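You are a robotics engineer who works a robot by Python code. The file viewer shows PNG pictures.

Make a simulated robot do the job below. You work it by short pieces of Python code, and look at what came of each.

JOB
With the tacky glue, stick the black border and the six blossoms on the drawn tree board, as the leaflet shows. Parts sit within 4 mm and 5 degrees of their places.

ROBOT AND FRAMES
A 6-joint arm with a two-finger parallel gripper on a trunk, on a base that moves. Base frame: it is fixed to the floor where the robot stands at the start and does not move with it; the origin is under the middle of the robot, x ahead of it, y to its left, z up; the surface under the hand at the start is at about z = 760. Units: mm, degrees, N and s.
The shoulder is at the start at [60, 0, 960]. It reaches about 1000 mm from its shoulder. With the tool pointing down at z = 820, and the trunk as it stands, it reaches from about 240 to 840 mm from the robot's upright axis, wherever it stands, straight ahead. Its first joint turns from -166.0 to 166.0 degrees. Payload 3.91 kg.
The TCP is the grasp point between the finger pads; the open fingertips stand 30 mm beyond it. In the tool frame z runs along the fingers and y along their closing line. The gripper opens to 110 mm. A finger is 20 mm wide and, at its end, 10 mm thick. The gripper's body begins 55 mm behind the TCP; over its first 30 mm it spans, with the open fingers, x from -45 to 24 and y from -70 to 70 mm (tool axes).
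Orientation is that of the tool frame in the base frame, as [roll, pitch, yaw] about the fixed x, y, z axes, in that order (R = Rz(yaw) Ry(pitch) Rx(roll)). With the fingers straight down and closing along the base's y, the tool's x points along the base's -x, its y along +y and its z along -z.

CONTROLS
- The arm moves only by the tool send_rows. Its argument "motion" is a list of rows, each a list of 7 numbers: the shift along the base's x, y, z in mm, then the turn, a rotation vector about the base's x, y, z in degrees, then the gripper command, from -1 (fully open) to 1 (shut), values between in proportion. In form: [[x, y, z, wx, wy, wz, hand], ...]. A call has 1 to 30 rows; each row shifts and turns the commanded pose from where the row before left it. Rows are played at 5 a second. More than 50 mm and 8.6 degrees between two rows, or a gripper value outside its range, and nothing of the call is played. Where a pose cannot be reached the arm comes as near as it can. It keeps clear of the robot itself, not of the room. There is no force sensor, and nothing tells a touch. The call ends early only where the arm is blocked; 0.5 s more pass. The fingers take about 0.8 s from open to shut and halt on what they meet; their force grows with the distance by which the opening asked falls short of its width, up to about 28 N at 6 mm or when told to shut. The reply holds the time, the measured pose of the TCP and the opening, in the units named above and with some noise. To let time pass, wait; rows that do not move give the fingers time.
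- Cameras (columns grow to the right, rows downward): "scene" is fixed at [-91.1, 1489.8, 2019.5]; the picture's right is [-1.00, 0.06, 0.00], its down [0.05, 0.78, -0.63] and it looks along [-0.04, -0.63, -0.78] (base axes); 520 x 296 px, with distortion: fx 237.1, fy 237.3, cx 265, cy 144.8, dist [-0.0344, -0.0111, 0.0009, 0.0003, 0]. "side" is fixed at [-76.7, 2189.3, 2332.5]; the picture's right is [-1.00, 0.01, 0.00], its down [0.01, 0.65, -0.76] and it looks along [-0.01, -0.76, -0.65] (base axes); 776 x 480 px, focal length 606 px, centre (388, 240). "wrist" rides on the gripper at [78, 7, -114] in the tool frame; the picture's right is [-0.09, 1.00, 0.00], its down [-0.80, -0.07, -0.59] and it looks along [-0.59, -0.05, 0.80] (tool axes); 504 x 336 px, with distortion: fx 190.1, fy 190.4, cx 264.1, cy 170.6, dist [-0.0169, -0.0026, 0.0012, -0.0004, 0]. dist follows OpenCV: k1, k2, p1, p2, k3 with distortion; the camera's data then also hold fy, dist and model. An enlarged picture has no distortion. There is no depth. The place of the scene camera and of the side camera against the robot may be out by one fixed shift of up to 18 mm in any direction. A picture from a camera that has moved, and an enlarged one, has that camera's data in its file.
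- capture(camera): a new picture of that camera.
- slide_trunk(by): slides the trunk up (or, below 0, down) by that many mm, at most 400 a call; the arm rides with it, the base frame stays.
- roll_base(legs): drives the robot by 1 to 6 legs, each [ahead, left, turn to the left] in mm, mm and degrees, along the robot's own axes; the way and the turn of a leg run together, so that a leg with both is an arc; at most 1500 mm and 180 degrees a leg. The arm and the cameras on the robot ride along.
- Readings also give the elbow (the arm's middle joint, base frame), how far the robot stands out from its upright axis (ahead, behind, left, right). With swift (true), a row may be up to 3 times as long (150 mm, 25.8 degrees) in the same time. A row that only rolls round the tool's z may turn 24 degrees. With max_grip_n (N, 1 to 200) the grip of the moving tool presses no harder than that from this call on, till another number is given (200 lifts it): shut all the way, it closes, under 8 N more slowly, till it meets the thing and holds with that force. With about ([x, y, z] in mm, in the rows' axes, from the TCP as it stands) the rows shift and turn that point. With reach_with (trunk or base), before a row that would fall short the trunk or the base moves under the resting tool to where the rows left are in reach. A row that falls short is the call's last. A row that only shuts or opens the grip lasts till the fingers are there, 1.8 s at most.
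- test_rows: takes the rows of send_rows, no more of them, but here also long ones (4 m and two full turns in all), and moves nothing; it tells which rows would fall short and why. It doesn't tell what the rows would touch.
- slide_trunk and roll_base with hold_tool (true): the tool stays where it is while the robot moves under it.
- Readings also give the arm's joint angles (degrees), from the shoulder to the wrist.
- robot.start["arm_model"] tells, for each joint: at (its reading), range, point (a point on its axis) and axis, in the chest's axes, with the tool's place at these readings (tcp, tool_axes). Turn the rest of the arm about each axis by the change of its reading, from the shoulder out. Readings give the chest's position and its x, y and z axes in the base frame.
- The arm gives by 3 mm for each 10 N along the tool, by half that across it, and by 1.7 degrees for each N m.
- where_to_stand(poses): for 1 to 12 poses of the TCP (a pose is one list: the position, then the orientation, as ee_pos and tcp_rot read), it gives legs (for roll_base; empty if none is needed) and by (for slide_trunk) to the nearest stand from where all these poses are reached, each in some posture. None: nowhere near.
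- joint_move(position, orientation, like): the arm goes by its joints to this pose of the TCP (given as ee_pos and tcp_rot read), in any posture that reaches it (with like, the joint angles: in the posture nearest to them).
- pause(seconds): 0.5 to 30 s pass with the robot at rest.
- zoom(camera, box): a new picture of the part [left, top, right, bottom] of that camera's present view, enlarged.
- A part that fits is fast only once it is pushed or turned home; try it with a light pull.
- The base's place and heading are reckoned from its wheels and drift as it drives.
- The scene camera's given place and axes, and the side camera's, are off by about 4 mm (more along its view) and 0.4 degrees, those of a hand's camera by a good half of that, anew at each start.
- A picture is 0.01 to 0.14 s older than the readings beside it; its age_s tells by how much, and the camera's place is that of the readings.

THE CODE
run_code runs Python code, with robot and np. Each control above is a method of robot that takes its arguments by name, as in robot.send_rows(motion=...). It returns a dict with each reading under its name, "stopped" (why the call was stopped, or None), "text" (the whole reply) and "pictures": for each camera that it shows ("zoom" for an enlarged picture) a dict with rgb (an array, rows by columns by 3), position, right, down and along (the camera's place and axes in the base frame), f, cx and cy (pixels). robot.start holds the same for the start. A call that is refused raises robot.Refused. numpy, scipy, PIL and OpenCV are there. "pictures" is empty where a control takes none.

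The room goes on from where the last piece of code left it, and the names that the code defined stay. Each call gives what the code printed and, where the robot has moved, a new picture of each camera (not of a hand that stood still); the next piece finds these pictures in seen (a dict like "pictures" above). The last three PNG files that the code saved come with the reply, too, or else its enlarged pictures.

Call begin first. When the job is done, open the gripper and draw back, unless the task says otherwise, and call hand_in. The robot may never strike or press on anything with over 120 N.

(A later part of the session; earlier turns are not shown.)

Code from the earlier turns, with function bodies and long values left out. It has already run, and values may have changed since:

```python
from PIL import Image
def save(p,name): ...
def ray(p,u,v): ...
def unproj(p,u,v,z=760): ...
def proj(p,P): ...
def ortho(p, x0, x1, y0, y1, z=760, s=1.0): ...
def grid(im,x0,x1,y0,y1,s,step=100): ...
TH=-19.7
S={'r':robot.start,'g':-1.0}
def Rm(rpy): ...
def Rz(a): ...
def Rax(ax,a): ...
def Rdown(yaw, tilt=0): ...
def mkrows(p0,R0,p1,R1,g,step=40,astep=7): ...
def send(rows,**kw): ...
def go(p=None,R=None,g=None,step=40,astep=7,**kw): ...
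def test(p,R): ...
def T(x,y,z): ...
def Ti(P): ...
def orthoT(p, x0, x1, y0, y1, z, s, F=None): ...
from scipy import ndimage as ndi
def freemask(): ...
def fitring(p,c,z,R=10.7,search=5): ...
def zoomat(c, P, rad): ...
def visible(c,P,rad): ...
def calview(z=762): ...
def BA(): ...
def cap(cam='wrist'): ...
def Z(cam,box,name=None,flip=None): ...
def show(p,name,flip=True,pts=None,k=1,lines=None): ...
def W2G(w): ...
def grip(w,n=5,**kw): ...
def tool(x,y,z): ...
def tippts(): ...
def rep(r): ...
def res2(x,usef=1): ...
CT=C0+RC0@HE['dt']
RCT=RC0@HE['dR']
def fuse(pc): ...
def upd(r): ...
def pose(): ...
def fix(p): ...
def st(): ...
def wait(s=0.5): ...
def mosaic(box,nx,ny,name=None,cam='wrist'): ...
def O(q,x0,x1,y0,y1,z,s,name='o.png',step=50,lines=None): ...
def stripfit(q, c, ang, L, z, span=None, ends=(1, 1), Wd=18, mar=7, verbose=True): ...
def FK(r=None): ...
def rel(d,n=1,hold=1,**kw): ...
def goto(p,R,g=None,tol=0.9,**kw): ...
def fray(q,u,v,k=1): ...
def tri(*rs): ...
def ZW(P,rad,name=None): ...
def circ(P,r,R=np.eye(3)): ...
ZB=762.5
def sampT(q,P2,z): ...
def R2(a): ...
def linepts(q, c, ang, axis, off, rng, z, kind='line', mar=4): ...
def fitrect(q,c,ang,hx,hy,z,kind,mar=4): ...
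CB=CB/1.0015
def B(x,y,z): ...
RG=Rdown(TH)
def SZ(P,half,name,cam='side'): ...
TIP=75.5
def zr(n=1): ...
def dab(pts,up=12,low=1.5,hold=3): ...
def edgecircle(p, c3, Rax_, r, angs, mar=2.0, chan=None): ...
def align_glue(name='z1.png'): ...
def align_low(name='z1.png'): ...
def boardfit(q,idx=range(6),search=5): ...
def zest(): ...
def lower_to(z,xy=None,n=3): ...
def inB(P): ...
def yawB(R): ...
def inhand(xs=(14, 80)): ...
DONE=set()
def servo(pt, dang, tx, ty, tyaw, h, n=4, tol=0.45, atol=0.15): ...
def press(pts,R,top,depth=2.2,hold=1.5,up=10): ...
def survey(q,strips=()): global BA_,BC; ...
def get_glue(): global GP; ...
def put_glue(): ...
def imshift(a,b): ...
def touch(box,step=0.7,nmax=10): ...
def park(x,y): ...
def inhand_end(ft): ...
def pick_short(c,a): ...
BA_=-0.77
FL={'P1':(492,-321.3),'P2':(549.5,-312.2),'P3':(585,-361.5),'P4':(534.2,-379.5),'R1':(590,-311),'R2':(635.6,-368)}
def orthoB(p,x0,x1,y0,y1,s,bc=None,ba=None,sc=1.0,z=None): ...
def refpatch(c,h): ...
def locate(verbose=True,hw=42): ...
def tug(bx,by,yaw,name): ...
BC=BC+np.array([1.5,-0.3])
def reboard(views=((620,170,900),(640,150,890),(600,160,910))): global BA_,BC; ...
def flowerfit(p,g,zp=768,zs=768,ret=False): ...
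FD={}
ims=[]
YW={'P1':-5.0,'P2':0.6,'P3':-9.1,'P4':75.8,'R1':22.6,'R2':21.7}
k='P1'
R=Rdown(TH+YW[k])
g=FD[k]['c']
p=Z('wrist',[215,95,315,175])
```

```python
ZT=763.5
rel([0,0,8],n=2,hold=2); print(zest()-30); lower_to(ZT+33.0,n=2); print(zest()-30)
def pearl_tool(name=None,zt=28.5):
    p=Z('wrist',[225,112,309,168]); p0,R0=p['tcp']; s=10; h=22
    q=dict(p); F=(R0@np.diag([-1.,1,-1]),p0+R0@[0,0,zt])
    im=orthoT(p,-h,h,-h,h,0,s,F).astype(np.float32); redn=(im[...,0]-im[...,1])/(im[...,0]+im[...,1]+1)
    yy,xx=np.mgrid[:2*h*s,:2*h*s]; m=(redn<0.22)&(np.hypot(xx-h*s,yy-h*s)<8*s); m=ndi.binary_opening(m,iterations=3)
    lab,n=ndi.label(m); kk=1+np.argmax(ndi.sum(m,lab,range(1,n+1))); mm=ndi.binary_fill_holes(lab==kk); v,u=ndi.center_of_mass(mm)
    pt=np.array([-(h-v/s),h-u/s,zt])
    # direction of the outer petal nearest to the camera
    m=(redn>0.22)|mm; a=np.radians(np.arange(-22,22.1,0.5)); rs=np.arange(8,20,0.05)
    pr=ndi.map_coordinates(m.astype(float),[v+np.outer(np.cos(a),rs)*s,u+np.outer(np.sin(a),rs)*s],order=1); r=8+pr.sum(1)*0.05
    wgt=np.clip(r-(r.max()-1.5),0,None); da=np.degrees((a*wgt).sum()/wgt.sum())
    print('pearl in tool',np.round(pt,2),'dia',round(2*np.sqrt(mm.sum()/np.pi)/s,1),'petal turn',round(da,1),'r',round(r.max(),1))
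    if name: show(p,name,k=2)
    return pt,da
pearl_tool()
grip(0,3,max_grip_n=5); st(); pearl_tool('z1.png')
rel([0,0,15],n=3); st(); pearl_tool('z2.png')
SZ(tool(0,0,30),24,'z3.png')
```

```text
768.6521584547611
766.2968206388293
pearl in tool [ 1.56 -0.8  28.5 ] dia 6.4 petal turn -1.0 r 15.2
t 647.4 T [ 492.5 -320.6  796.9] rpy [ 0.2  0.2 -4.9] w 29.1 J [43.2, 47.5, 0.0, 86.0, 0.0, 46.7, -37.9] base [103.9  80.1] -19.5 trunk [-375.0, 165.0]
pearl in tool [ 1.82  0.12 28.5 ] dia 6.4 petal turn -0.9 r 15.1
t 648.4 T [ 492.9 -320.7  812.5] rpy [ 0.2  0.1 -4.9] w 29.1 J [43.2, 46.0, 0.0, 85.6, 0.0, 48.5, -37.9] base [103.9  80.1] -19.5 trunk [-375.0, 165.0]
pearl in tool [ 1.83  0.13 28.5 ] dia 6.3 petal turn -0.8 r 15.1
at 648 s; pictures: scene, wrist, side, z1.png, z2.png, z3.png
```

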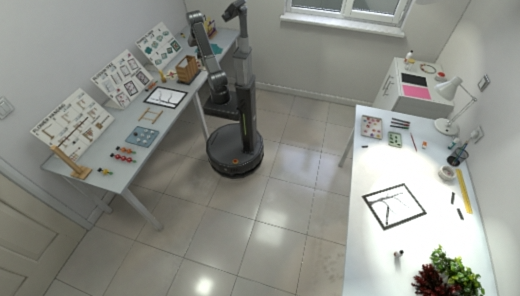

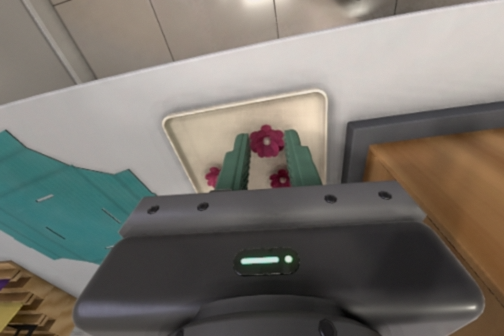

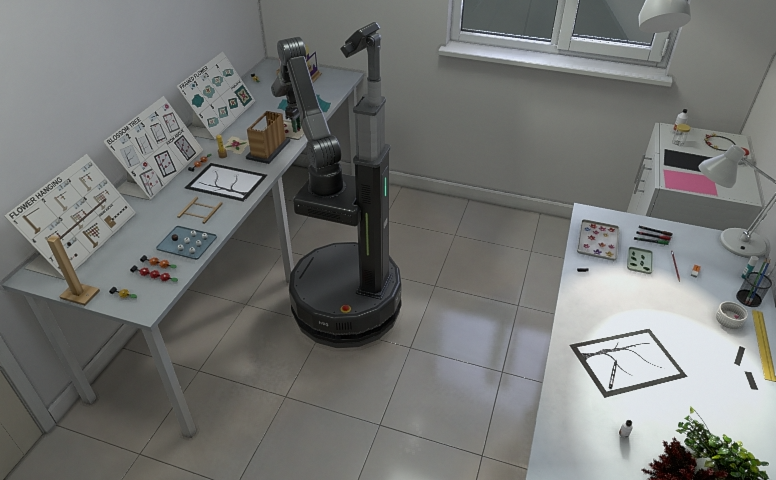

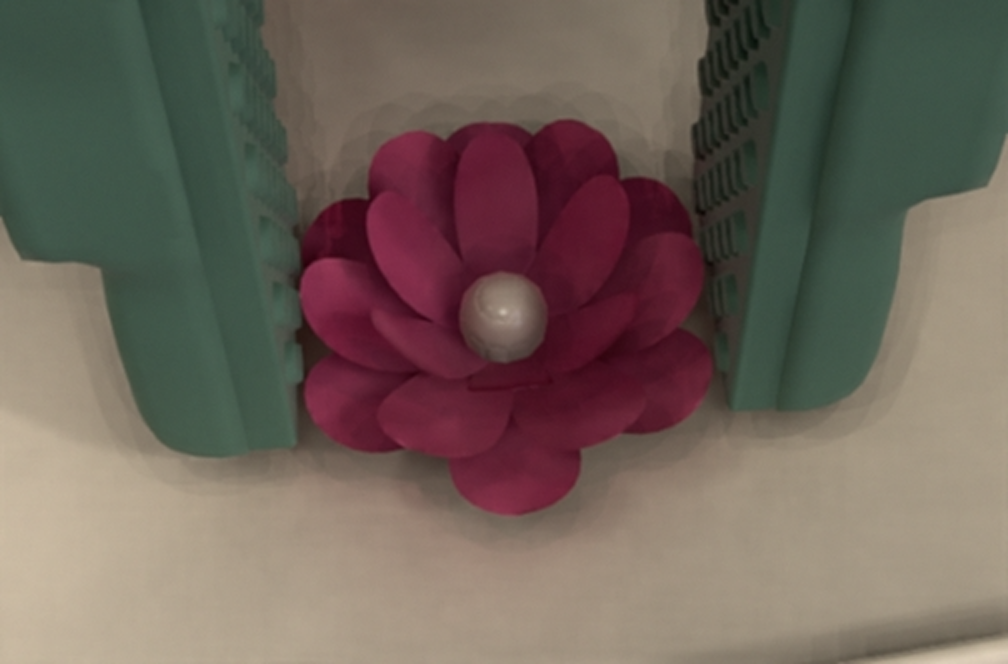

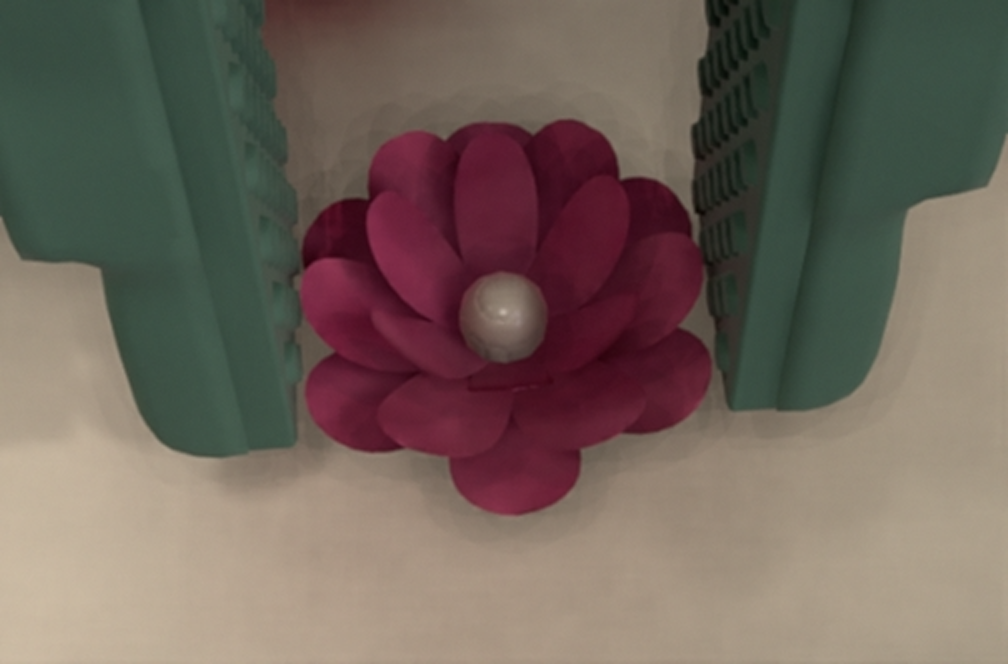

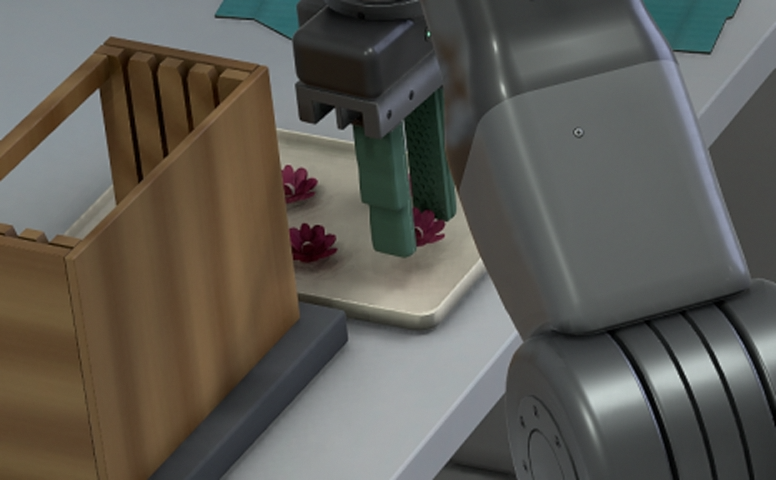

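```python
lower_to(ZT+32.7,n=4); grip(40,3,max_grip_n=15); rel([0,0,40],n=3,hold=0)
go(T(*(FD['P1']['c']+[62,-12]),875),Rdown(TH)); wait()
f_=flowerfit(zoomat(cap(),T(*FD['P1']['c'],768),20),FD['P1']['c']); print(f_['c'],f_['pd']); FD['P1']=f_; YW['P1']=f_['pd']-60
def glue_circle(i,name='z2.png'):
    p0,_=pose()
    if Ti(p0)[1]<-100: go(np.r_[p0[:2],985],None); go(T(720,-40,985),RG,g=W2G(50))
    get_glue()
    go(B(*CB[i],ZB+TIP+60),RG); go(B(*CB[i],ZB+TIP+16),RG,step=25); wait()
    lp=locate(hw=45); 
    corr=(lp[0]-pose()[0]) if lp is not None else np.zeros(3)
    p0,R0=pose(); Pd=B(*CB[i],ZB+TIP+1.5); d=Pd-(p0+corr); d[2]=Pd[2]-zest()
    send([[*map(float,d/3),0,0,0,S['g']]]*3+zr(3)); print('dab',i,'tip height',round(zest()-ZB-TIP,1),'t',S['r']['clock'])
    rel([0,0,60],n=3,hold=1)
    p=zoomat(cap(),B(*CB[i],ZB),20); im=orthoB(p,CB[i][0]-20,CB[i][0]+20,CB[i][1]-20,CB[i][1]+20,12); Image.fromarray(im).save(name)
    put_glue()
HELD=[112]
glue_circle(0)
```

```text
[ 492.79563118 -320.83943001] 55.01575146159593
tube off [ 1.02  1.11 -0.7 ] 0.04
t 664.4 T [742.8 -19.1 845.7] rpy [-0.2  0.2 -0. ] w 23.8 J [3.2, 49.8, 0.0, 70.3, -0.1, 60.1, -2.7] base [103.8  80.1] -19.5 trunk [-375.0, 165.0]
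tube in tool [ 0.58  0.07 53.  ] 0.05
locate n 2 2 corr [-0.1  -0.63  0.5 ] -0.1 res 0.1 | tips in board [108.96  45.36  61.88] yaw 0.02
dab 0 tip height 1.8 t 671.0
tube in tool [ 0.55  0.11 53.  ] 0.04339974584364015 hole [740.9 -20.2 792. ] 0.08310950549569629 delta [ -0.51   0.8  -59.93]
low: tube in tool [ 0.68  0.12 53.  ] 0.05 holder [740.2 -20.2 792. ] 0.14 delta [  0.64  -0.11 -15.46]
low: tube in tool [ 0.68  0.12 53.  ] 0.04 holder [740.9 -20.8 792. ] 0.14 delta [ -0.13   0.22 -14.9 ]
low: tube in tool [ 0.55  0.11 53.  ] 0.05 holder [739.7 -19.8 792. ] 0.12 delta [-0.03 -0.85 -0.81]
t 678.2 T [740.2 -19.  845.8] rpy [-0.  -0.   0.4] w 23.8 J [3.3, 49.6, 0.0, 70.6, 0.0, 59.7, -3.2] base [103.9  80.1] -19.5 trunk [-375.0, 165.0]
at 681 s; pictures: scene, wrist, side, z2.png, g1.png, g2.png
```

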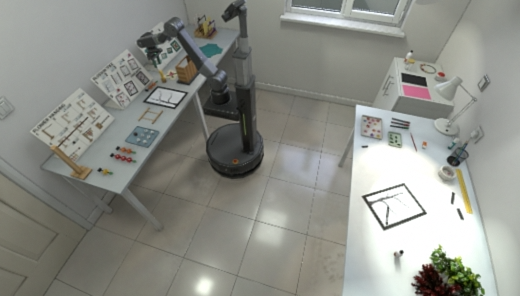

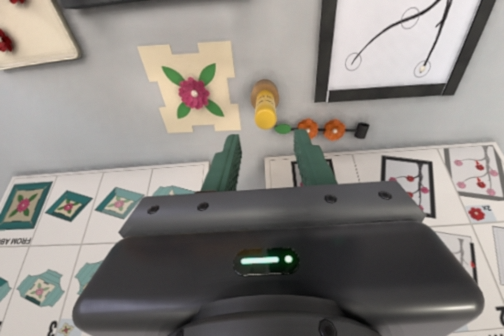

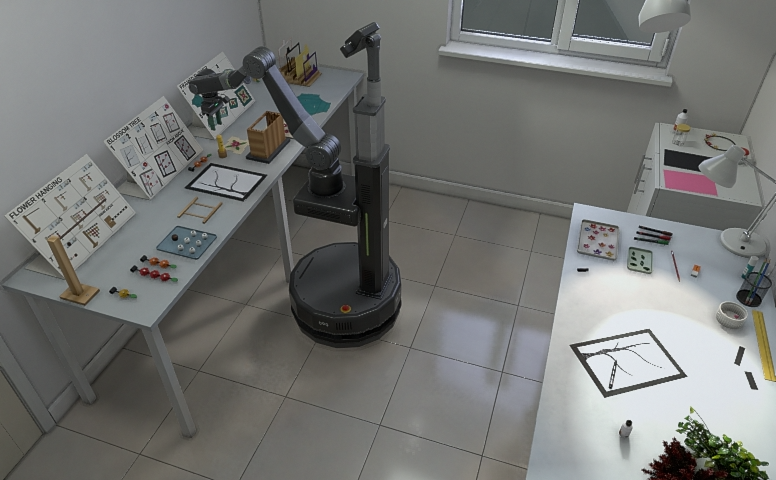

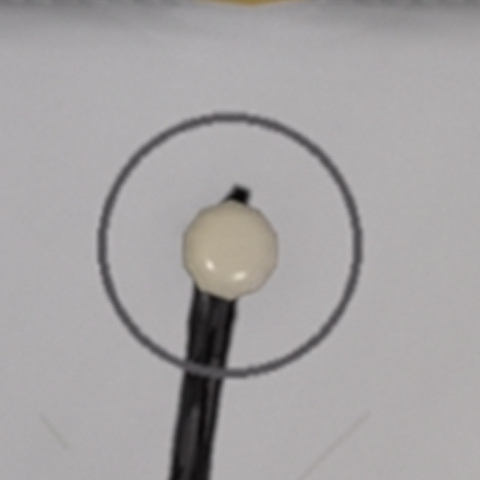

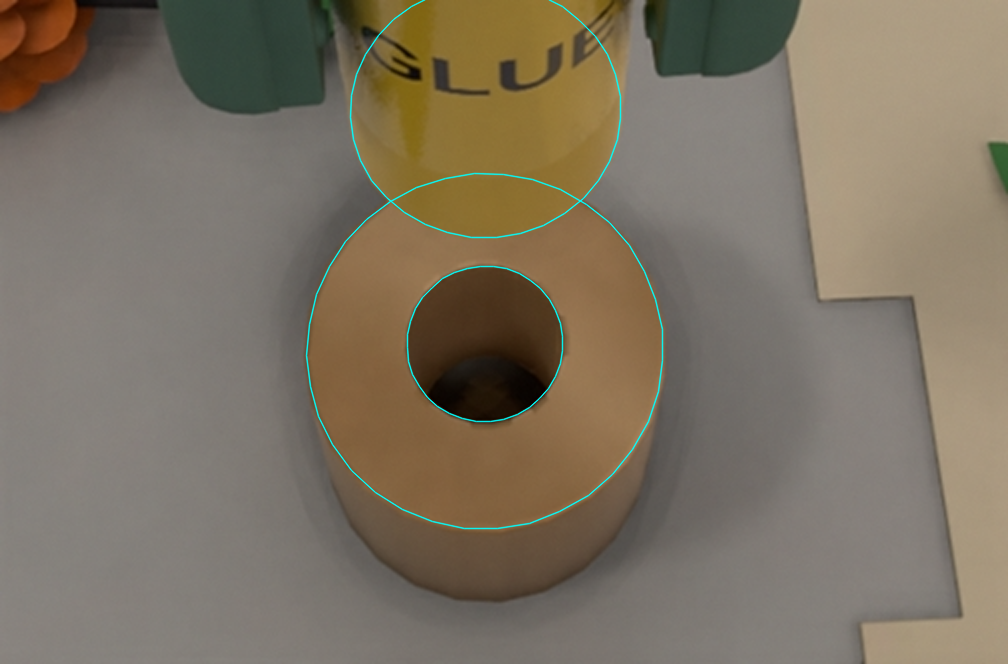

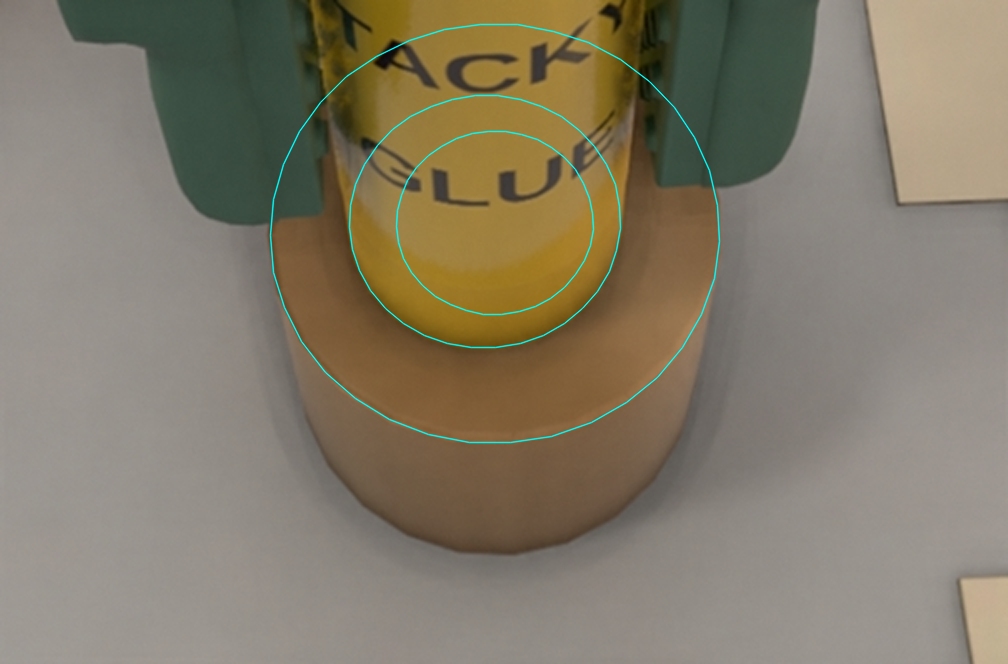

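```python
def pick_flower(k,wopen=39):
    R=Rdown(TH+YW[k]); g=FD[k]['c']
    p0,_=pose(); go(np.r_[p0[:2],985],None,g=W2G(wopen)); go(T(*g,985),R,step=45,astep=8)
    go(T(*g,822),R,step=40); wait(); 
    p0,R0=pose(); go(T(*g,803),R,step=12); wait()
    lower_to(ZT+33.2,T(*g,0),n=2); gz=zest()-30-ZT
    grip(0,3,max_grip_n=5); st(); gz=(gz+zest()-30-ZT)/2
    assert 27.5<S['r']['width']<32
    rel([0,0,20],n=3,hold=1); assert 27.5<S['r']['width']<32
    pt,da=pearl_tool('p.png',zt=30+gz-3.2); print('tips above base',round(gz,1))
    go(T(*g,990),None,step=45)
    return np.array([pt[0],pt[1],30+gz]),da,gz
def hover_flower(i,pt,da,yaw):
    R=Rdown(TH+BA_+yaw-da); P=B(*CB[i],ZB)-R@pt
    go(np.r_[P[:2],990],R,step=45,astep=8); go(P+[0,0,25],R,step=40); go(P+[0,0,8],R,step=12); wait()
    return servo(pt,da,*CB[i],yaw,5.0,n=4,tol=0.5,atol=0.6)
pt,da,gz=pick_flower('P1')
HELD=[112]; lp=hover_flower(0,pt,da,-30)
p=Z('wrist',[205,85,325,175]); show(p,'z1.png',k=2)
SZ(B(*CB[0],ZB),24,'z2.png')
```

```text
t 690.3 T [ 492.3 -321.9  796.1] rpy [ 0.1  0.3 -5.2] w 29.2 J [43.1, 47.6, 0.0, 85.9, -0.2, 46.7, -37.4] base [103.9  80.1] -19.5 trunk [-375.0, 165.0]
pearl in tool [ 0.15  0.1  30.23] dia 6.4 petal turn -0.4 r 15.3
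tips above base 3.4
  servo: part at [110.    45.68   8.38] yaw err 0.05 t 699.0
  servo: part at [110.14  44.95   5.7 ] yaw err 0.05 t 699.7
at 700 s; pictures: scene, wrist, side, p.png, z1.png, z2.png
```

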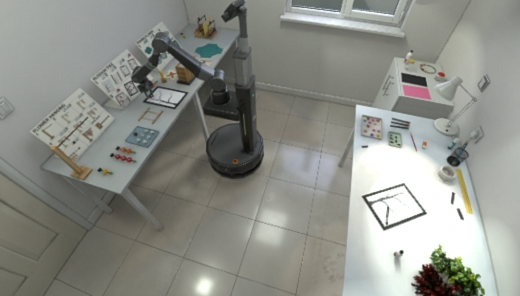

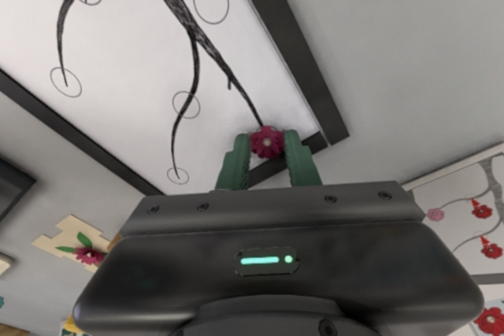

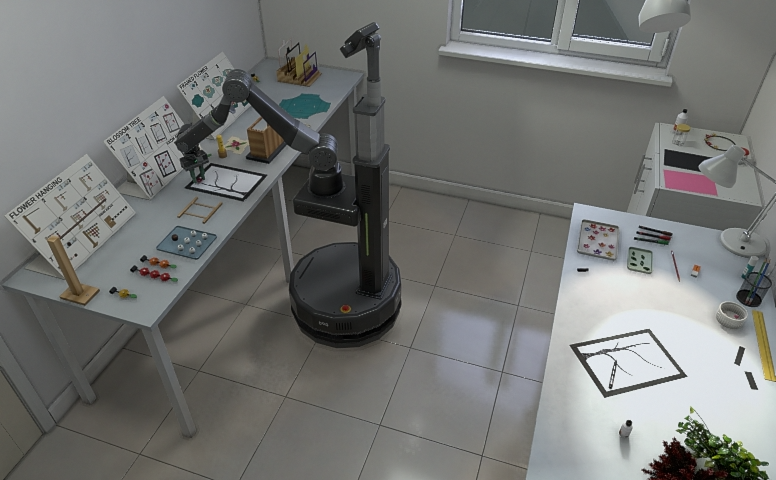

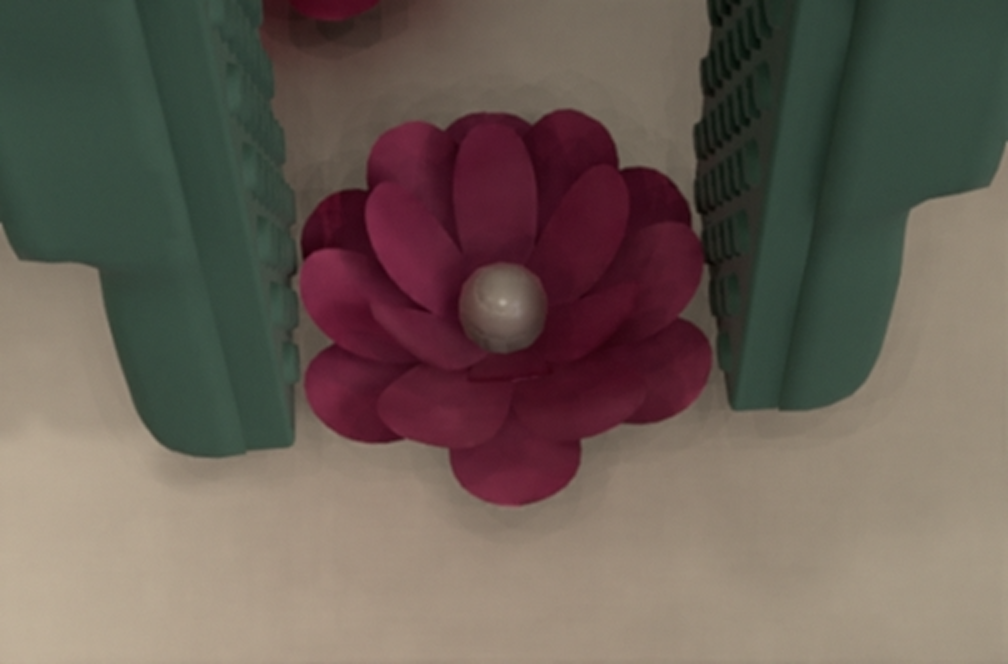

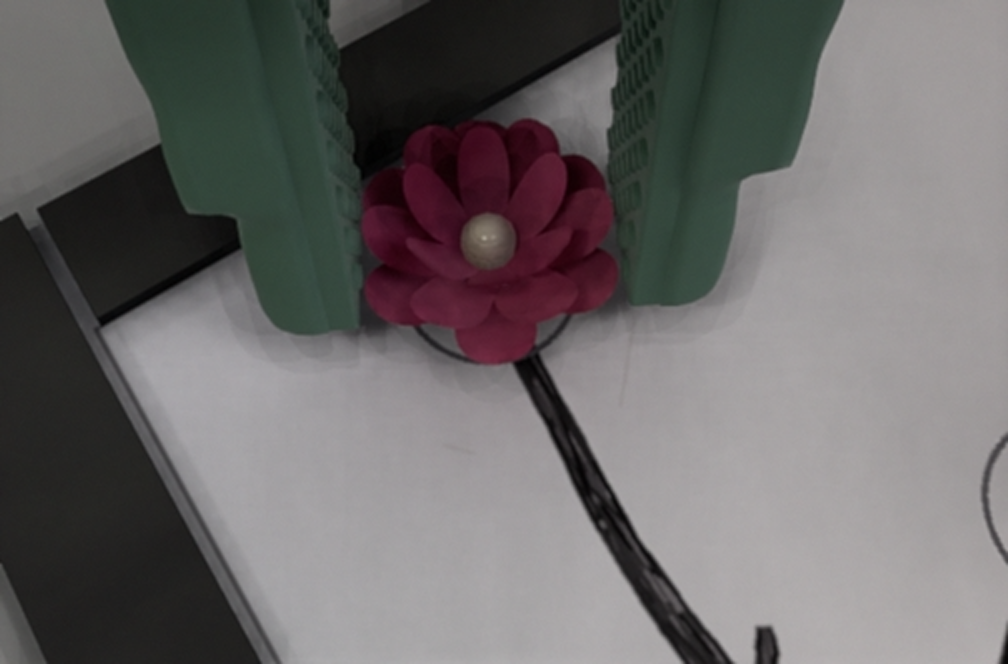

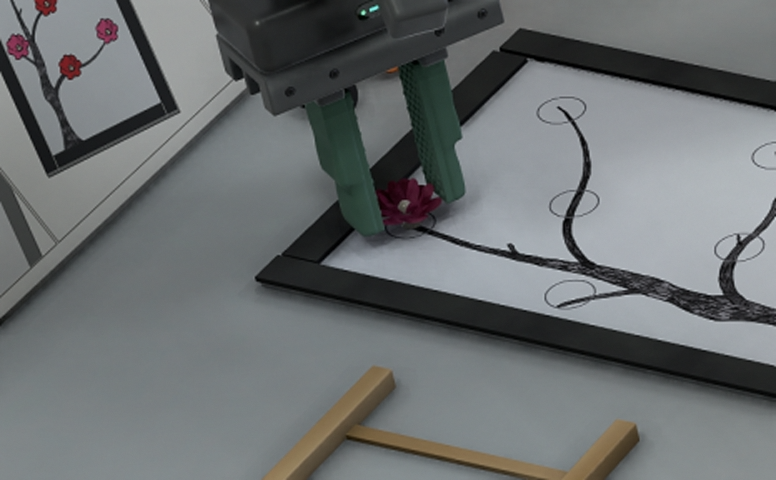

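```python
def set_flower(i,lp,pt):
    h=inB(lp[0]+lp[1]@pt)[2]
    rel([0,0,-(h-0.8+2.0)],n=4,hold=2); l2=locate(); wait(2.5); pearl_tool(zt=30+gz-3.2)
    rel([0,0,1.8],hold=1)
    grip(36,3,max_grip_n=15); rel([0,0,30],n=3,hold=0); DONE.add(i)
def check_flower(i,name='z1.png'):
    go(B(CB[i][0]+45,CB[i][1]-4,ZB+130),Rdown(TH+BA_),g=W2G(70)); wait()
    lp=locate(hw=70); p=zoomat(cap(),B(*CB[i],ZB+4),22); p=dict(p); R2c=lp[1]@RCT
    p['position']=lp[0]+lp[1]@CT; p['right'],p['down'],p['along']=R2c[:,0],R2c[:,1],R2c[:,2]
    f_=flowerfit(p,Ti(B(*CB[i],0))[:2],ZB+4,ZB+5); e=(f_['c']-BC)@R2(BA_)-CB[i]
    print('blossom',i,'off',np.round(e,2),'petal err',round((f_['pd']-BA_)%60-30,1),'tilt cue',np.round(f_['off'],2))
    show(p,name,k=2,lines=[circ(B(*CB[i],ZB+4),4)]); return e
set_flower(0,lp,pt)
check_flower(0)
```

```text
locate n 2 2 corr [-0.17 -0.72  0.69] -0.02 res 0.04 | tips in board [109.89  44.64   2.93] yaw -29.61
pearl in tool [-0.07  0.19 30.23] dia 6.8 petal turn 1.9 r 15.4
too few marks 1
Traceback (most recent call last):
  File "code79", line 15, in <module>
    check_flower(0)
    ~~~~~~~~~~~~^^^
  File "code79", line 9, in check_flower
    lp=locate(hw=70); p=zoomat(cap(),B(*CB[i],ZB+4),22); p=dict(p); R2c=lp[1]@RCT
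                                                                        ~~^^^
TypeError: 'NoneType' object is not subscriptable
at 708 s; pictures: scene, wrist, side, 2155_zoom.png, 2167_zoom.png, 2169_zoom.png
```

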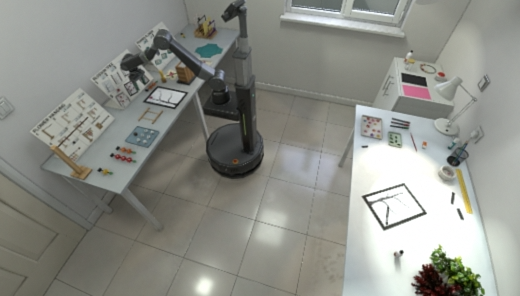

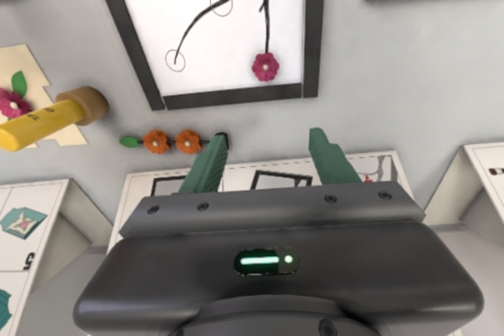

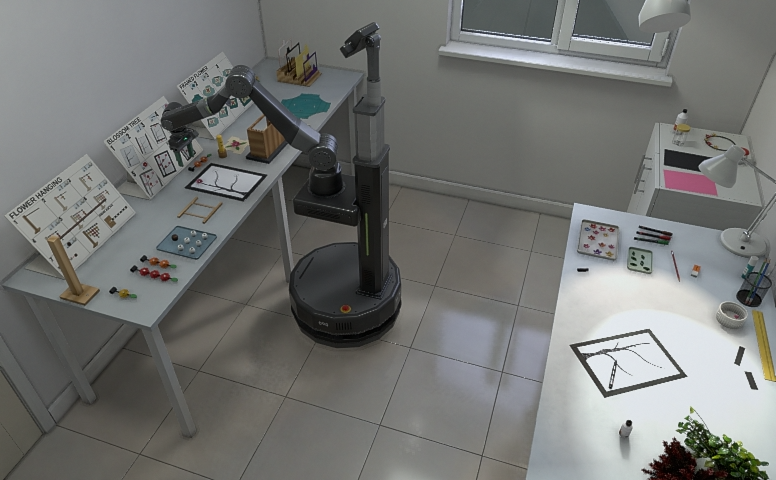

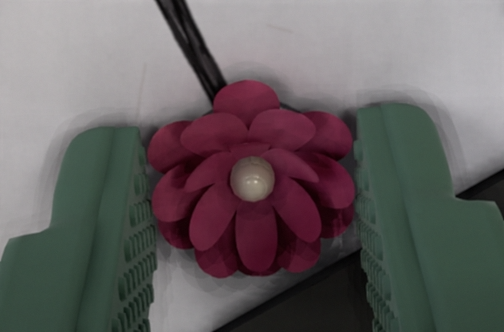

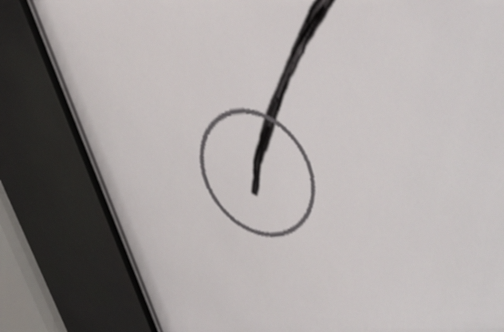

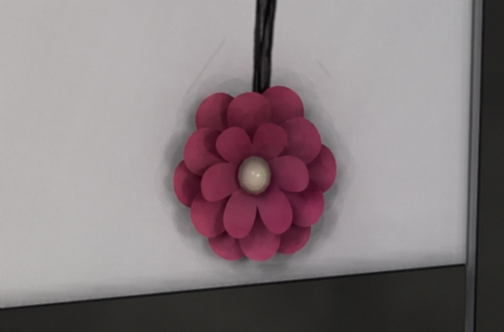

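```python
def check_flower(i,name='z1.png',dx=0):
    go(B(CB[i][0]+dx,CB[i][1]-4,ZB+140),Rdown(TH+BA_),g=-1); wait(); HELD[0]=122
    lp=locate(hw=150); HELD[0]=112
    p=dict(zoomat(cap(),B(*CB[i],ZB+4),22))
    if lp is not None:
        R2c=lp[1]@RCT; p['position']=lp[0]+lp[1]@CT; p['right'],p['down'],p['along']=R2c[:,0],R2c[:,1],R2c[:,2]
    f_=flowerfit(p,Ti(B(*CB[i],0))[:2],ZB+4,ZB+5); e=(f_['c']-BC)@R2(BA_)-CB[i]
    print('blossom',i,'off',np.round(e,2),'petal err',round((f_['pd']-BA_)%60-30,1),'tilt cue',np.round(f_['off'],2))
    if name: show(p,name,k=2,lines=[circ(B(*CB[i],ZB+4),4)])
    return e
check_flower(0)
SZ(B(*CB[0],ZB),24,'z2.png')
```

```text
locate n 2 2 corr [-0.73  0.5   0.3 ] 0.04 res 0.07 | tips in board [108.31  40.2  110.53] yaw 0.17
blossom 0 off [0.22 0.25] petal err 1.0 tilt cue [ 0.62 -0.02]
at 710 s; pictures: scene, wrist, side, z1.png, z2.png
```

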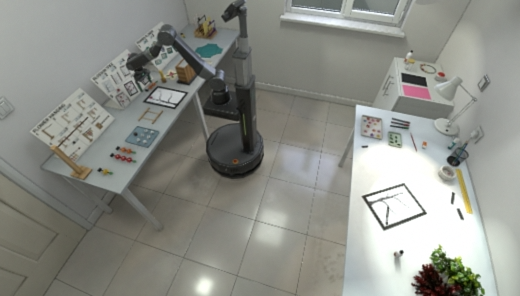

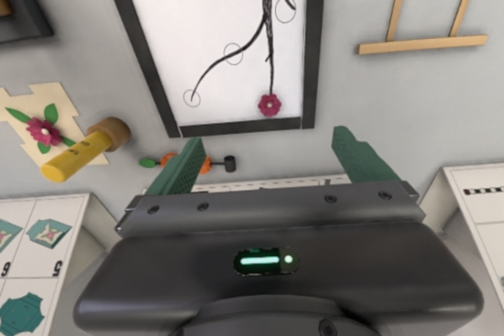

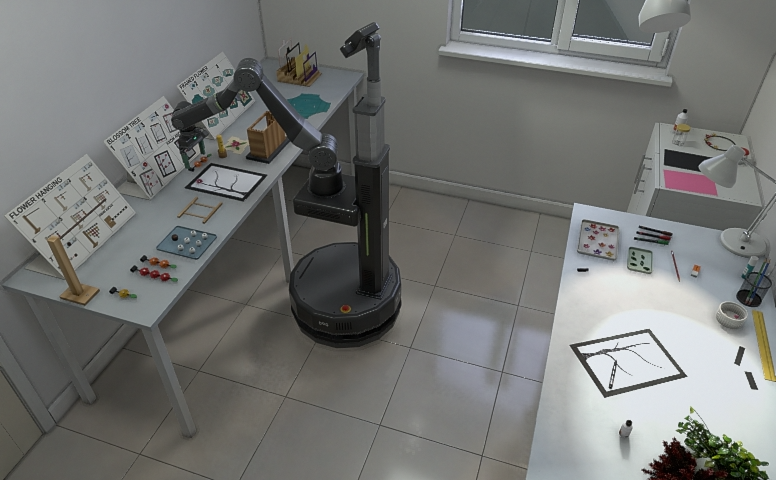

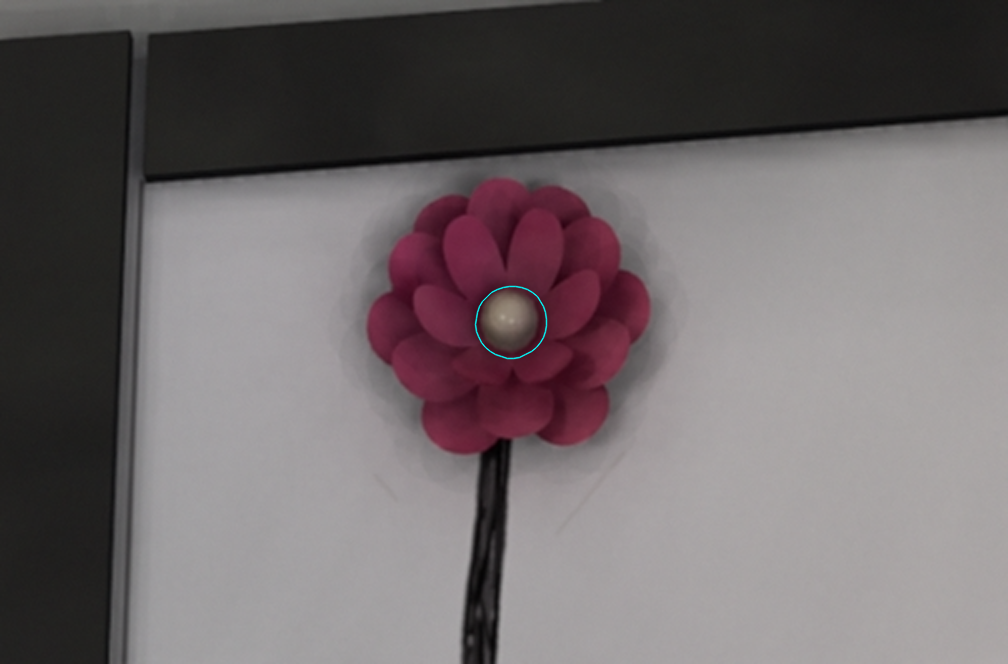

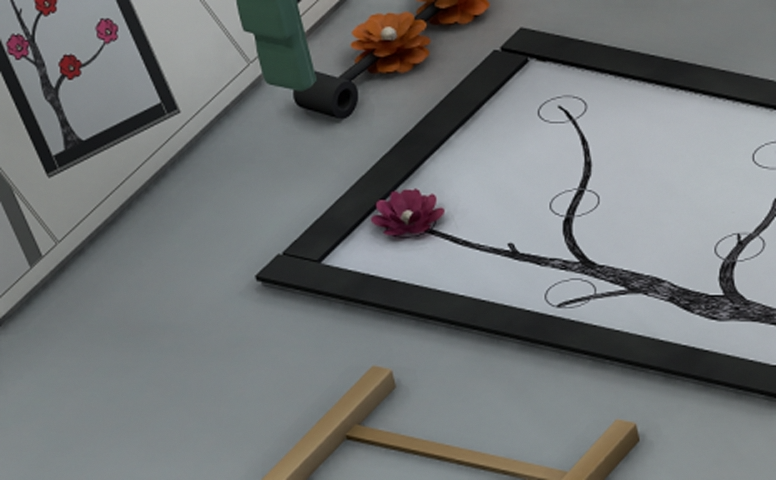

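```python
GL=np.array([740.6,-20.0])
glue_circle(1)
pt,da,gz=pick_flower('P2')
lp=hover_flower(1,pt,da,30)
p=Z('wrist',[205,85,325,175]); show(p,'z1.png',k=2)
Image.open('z2.png').save('dot.png'); Image.open('p.png').save('p.png'); show(p,'z1.png',k=2)
```

```text
tube off [-0.24 -0.45 -0.17] 0.05
t 721.1 T [740.7 -19.3 845.3] rpy [ 0.2 -0.3  0.1] w 23.7 J [3.3, 49.5, 0.0, 70.9, 0.1, 59.3, -3.0] base [103.9  80.1] -19.5 trunk [-375.0, 165.0]
tube in tool [-0.07  0.08 53.  ] 0.04
locate n 1 2 corr [-0.99  0.67  0.26] -0.1 res 0.11 | tips in board [ 94.08 -55.58  61.24] yaw 0.26
dab 1 tip height 2.0 t 727.1
tube in tool [-0.09  0.1  53.  ] 0.04197202441303993 hole [740.1 -20.2 792. ] 0.05041535199294955 delta [ -0.7   -0.84 -59.46]
low: tube in tool [ 0.04  0.11 53.  ] 0.04 holder [740.8 -20.7 792. ] 0.15 delta [  0.18   0.41 -15.69]
low: tube in tool [-0.06  0.11 53.  ] 0.04 holder [739.5 -20.4 792. ] 0.12 delta [-0.22 -0.38 -0.84]
t 733.1 T [739.5 -20.3 845.8] rpy [ 0.2 -0.2  0.1] w 23.7 J [3.4, 49.6, 0.0, 70.7, 0.2, 59.5, -3.2] base [103.9  80.1] -19.5 trunk [-375.0, 165.0]
t 744.8 T [ 551.  -313.2  795.5] rpy [-0.2 -0.2  0.6] w 29.2 J [38.4, 50.3, 0.0, 79.9, -0.1, 49.4, -38.5] base [103.9  80.1] -19.5 trunk [-375.0, 165.0]
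pearl in tool [ 0.94  0.07 29.64] dia 6.6 petal turn -0.7 r 15.3
tips above base 2.8
  servo: part at [ 93.46 -55.38   7.72] yaw err 0.22 t 752.9
  servo: part at [ 94.55 -56.19   4.96] yaw err 0.21 t 753.6
at 754 s; pictures: scene, wrist, side, dot.png, p.png, z1.png
```

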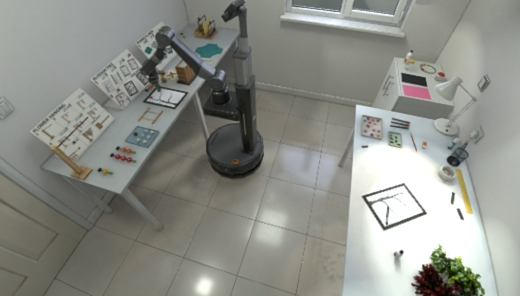

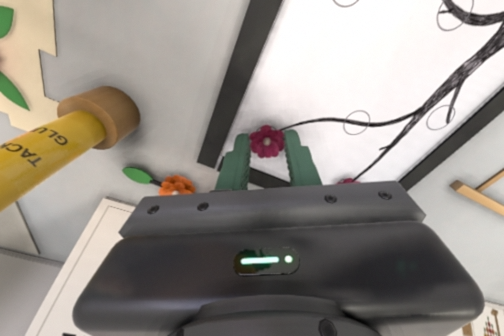

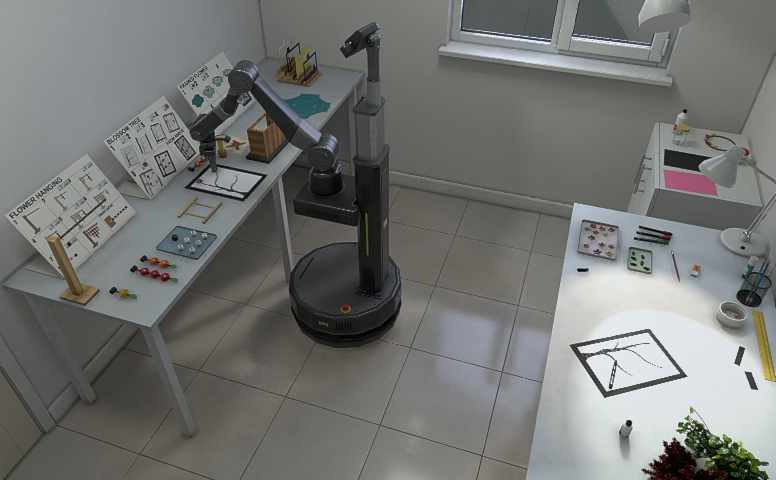

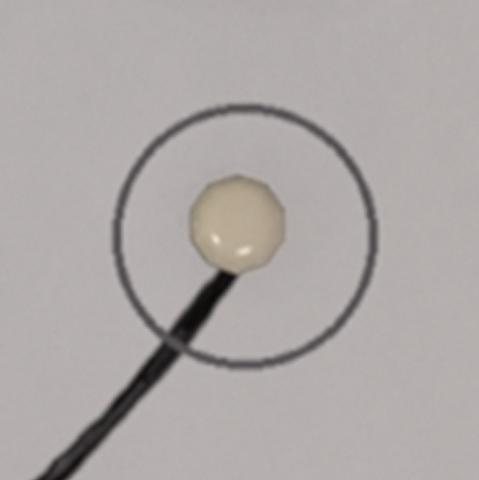

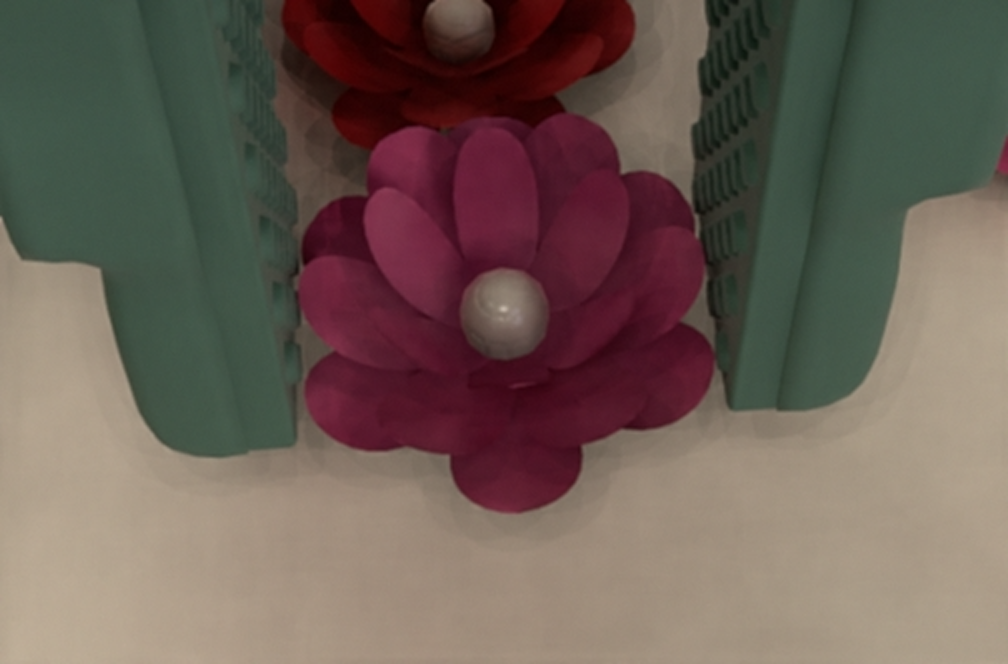

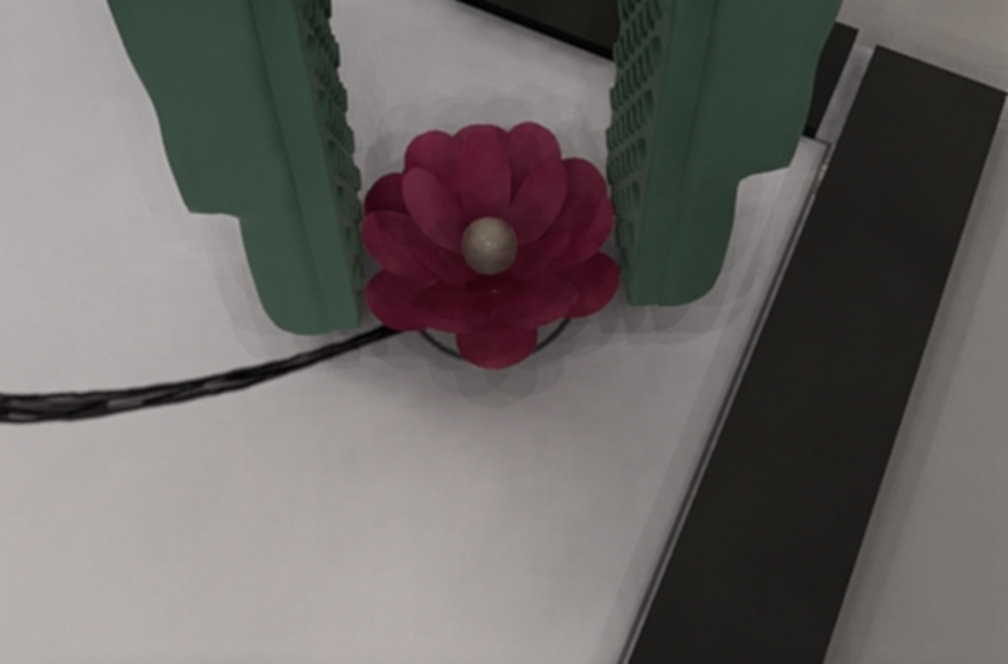

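```python
set_flower(1,lp,pt)
def check_flower(i,name='z1.png',dx=0):
    go(B(CB[i][0]+dx,CB[i][1]-4,ZB+140),Rdown(TH+BA_),g=W2G(40)); wait(); HELD[0]=122
    lp=locate(hw=70); HELD[0]=112
    p=dict(zoomat(cap(),B(*CB[i],ZB+4),22))
    if lp is not None:
        R2c=lp[1]@RCT; p['position']=lp[0]+lp[1]@CT; p['right'],p['down'],p['along']=R2c[:,0],R2c[:,1],R2c[:,2]
    f_=flowerfit(p,Ti(B(*CB[i],0))[:2],ZB+4,ZB+5); e=(f_['c']-BC)@R2(BA_)-CB[i]
    print('blossom',i,'off',np.round(e,2),'petal err',round((f_['pd']-BA_)%60-30,1),'tilt cue',np.round(f_['off'],2))
    if name: show(p,name,k=2,lines=[circ(B(*CB[i],ZB+4),4)])
    return e
check_flower(1)
```

```text
locate n 2 3 corr [-0.88  0.86 -0.39] 0.07 res 0.11 | tips in board [ 95.36 -55.67   3.01] yaw 30.49
pearl in tool [ 0.84  0.14 29.64] dia 6.6 petal turn -0.3 r 15.4
locate n 2 2 corr [-0.02  0.84 -0.46] 0.02 res 0.13 | tips in board [ 93.9  -60.57 110.54] yaw 0.39
blossom 1 off [-0.3  -0.04] petal err 0.5 tilt cue [ 0.62 -0.01]
at 762 s; pictures: scene, wrist, side, z1.png
```

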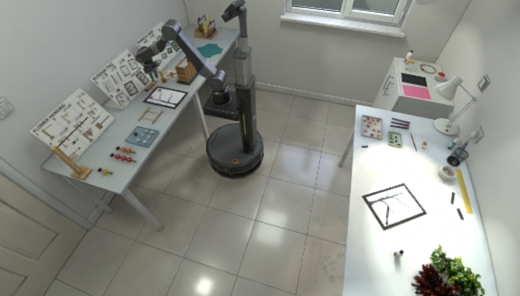

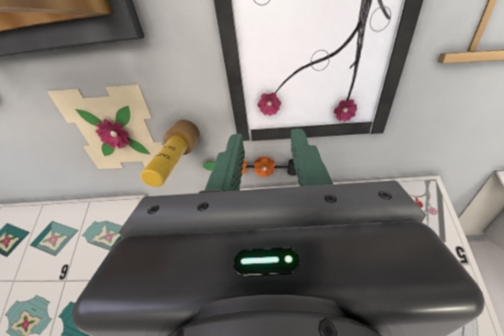

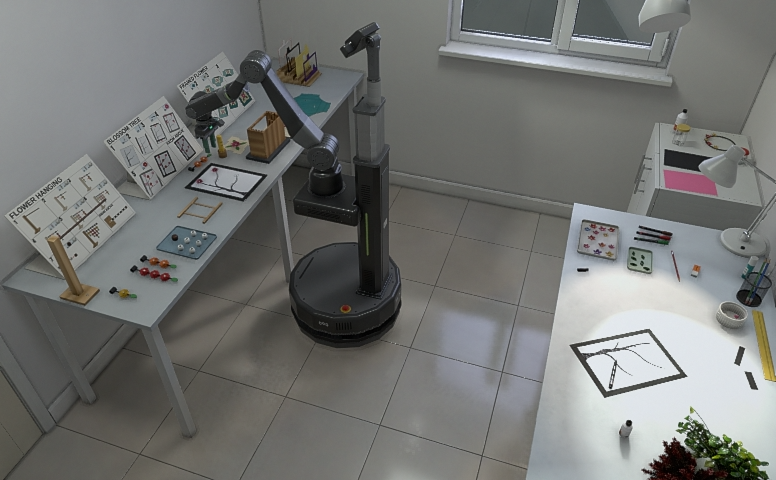

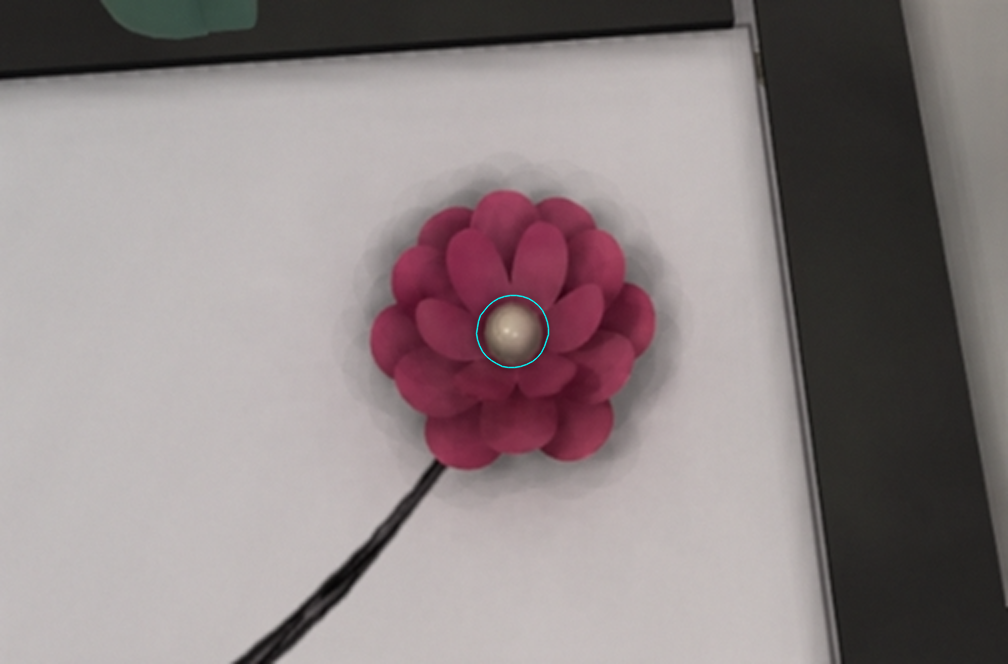

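```python
def tug_flower(i,yaw):
    R=Rdown(TH+BA_+yaw); HELD[0]=112
    go(B(*CB[i],ZB+90),R,g=W2G(38)); go(B(*CB[i],ZB+52),R,step=20); wait()
    lp=servo([0,0,30],0,*CB[i],yaw,20,n=3,tol=0.6,atol=0.6)
    h=inB(lp[0]+lp[1]@[0,0,30])[2]; rel([0,0,4.2-h],n=4,hold=2)
    grip(0,3,max_grip_n=5); print('w',S['r']['width']); a=locate(); pa=pose()[0]; pearl_tool(zt=31)
    d=B(*CB[i],0)-B(0,0,0); d=2.2*d/np.linalg.norm(d)
    f0=FK(); rel(-d,n=3,hold=2); b=locate(); pearl_tool(zt=31); print('hand moved',np.round(Ti(FK()-f0),1),' relative to board',np.round(inB(b[0]+b[1]@[0,0,30])-inB(a[0]+a[1]@[0,0,30]),2))
    rel(d,n=3,hold=2); locate()
    grip(37,3,max_grip_n=15); rel([0,0,40],n=3,hold=0)
tug_flower(0,-30)
check_flower(0)
```

```text
servo: part at [109.56  46.08  21.75] yaw err -0.0 t 764.9
  servo: part at [109.62  45.36  20.  ] yaw err -0.02 t 765.6
w 29.0
locate n 2 2 corr [0.57 0.76 0.63] 0.11 res 0.08 | tips in board [109.44  45.52   4.89] yaw -29.92
pearl in tool [-0.32  0.27 31.  ] dia 6.6 petal turn 2.2 r 15.2
locate n 2 2 corr [ 2.41  1.63 -0.97] 0.11 res 0.08 | tips in board [109.45  45.59   5.12] yaw -29.89
pearl in tool [-0.33  0.28 31.  ] dia 6.6 petal turn 2.5 r 15.2
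hand moved [-1.6 -1.6  0.2]  relative to board [0.   0.07 0.22]
locate n 2 2 corr [-0.08  1.42  0.42] 0.08 res 0.11 | tips in board [109.48  45.55   5.07] yaw -29.94
locate n 1 2 corr [-0.42  1.05 -0.18] -0.04 res 0.07 | tips in board [109.96  42.04 110.88] yaw -0.15
blossom 0 off [0.38 0.05] petal err 0.8 tilt cue [ 0.6  -0.04]
at 775 s; pictures: scene, wrist, side, z1.png
```

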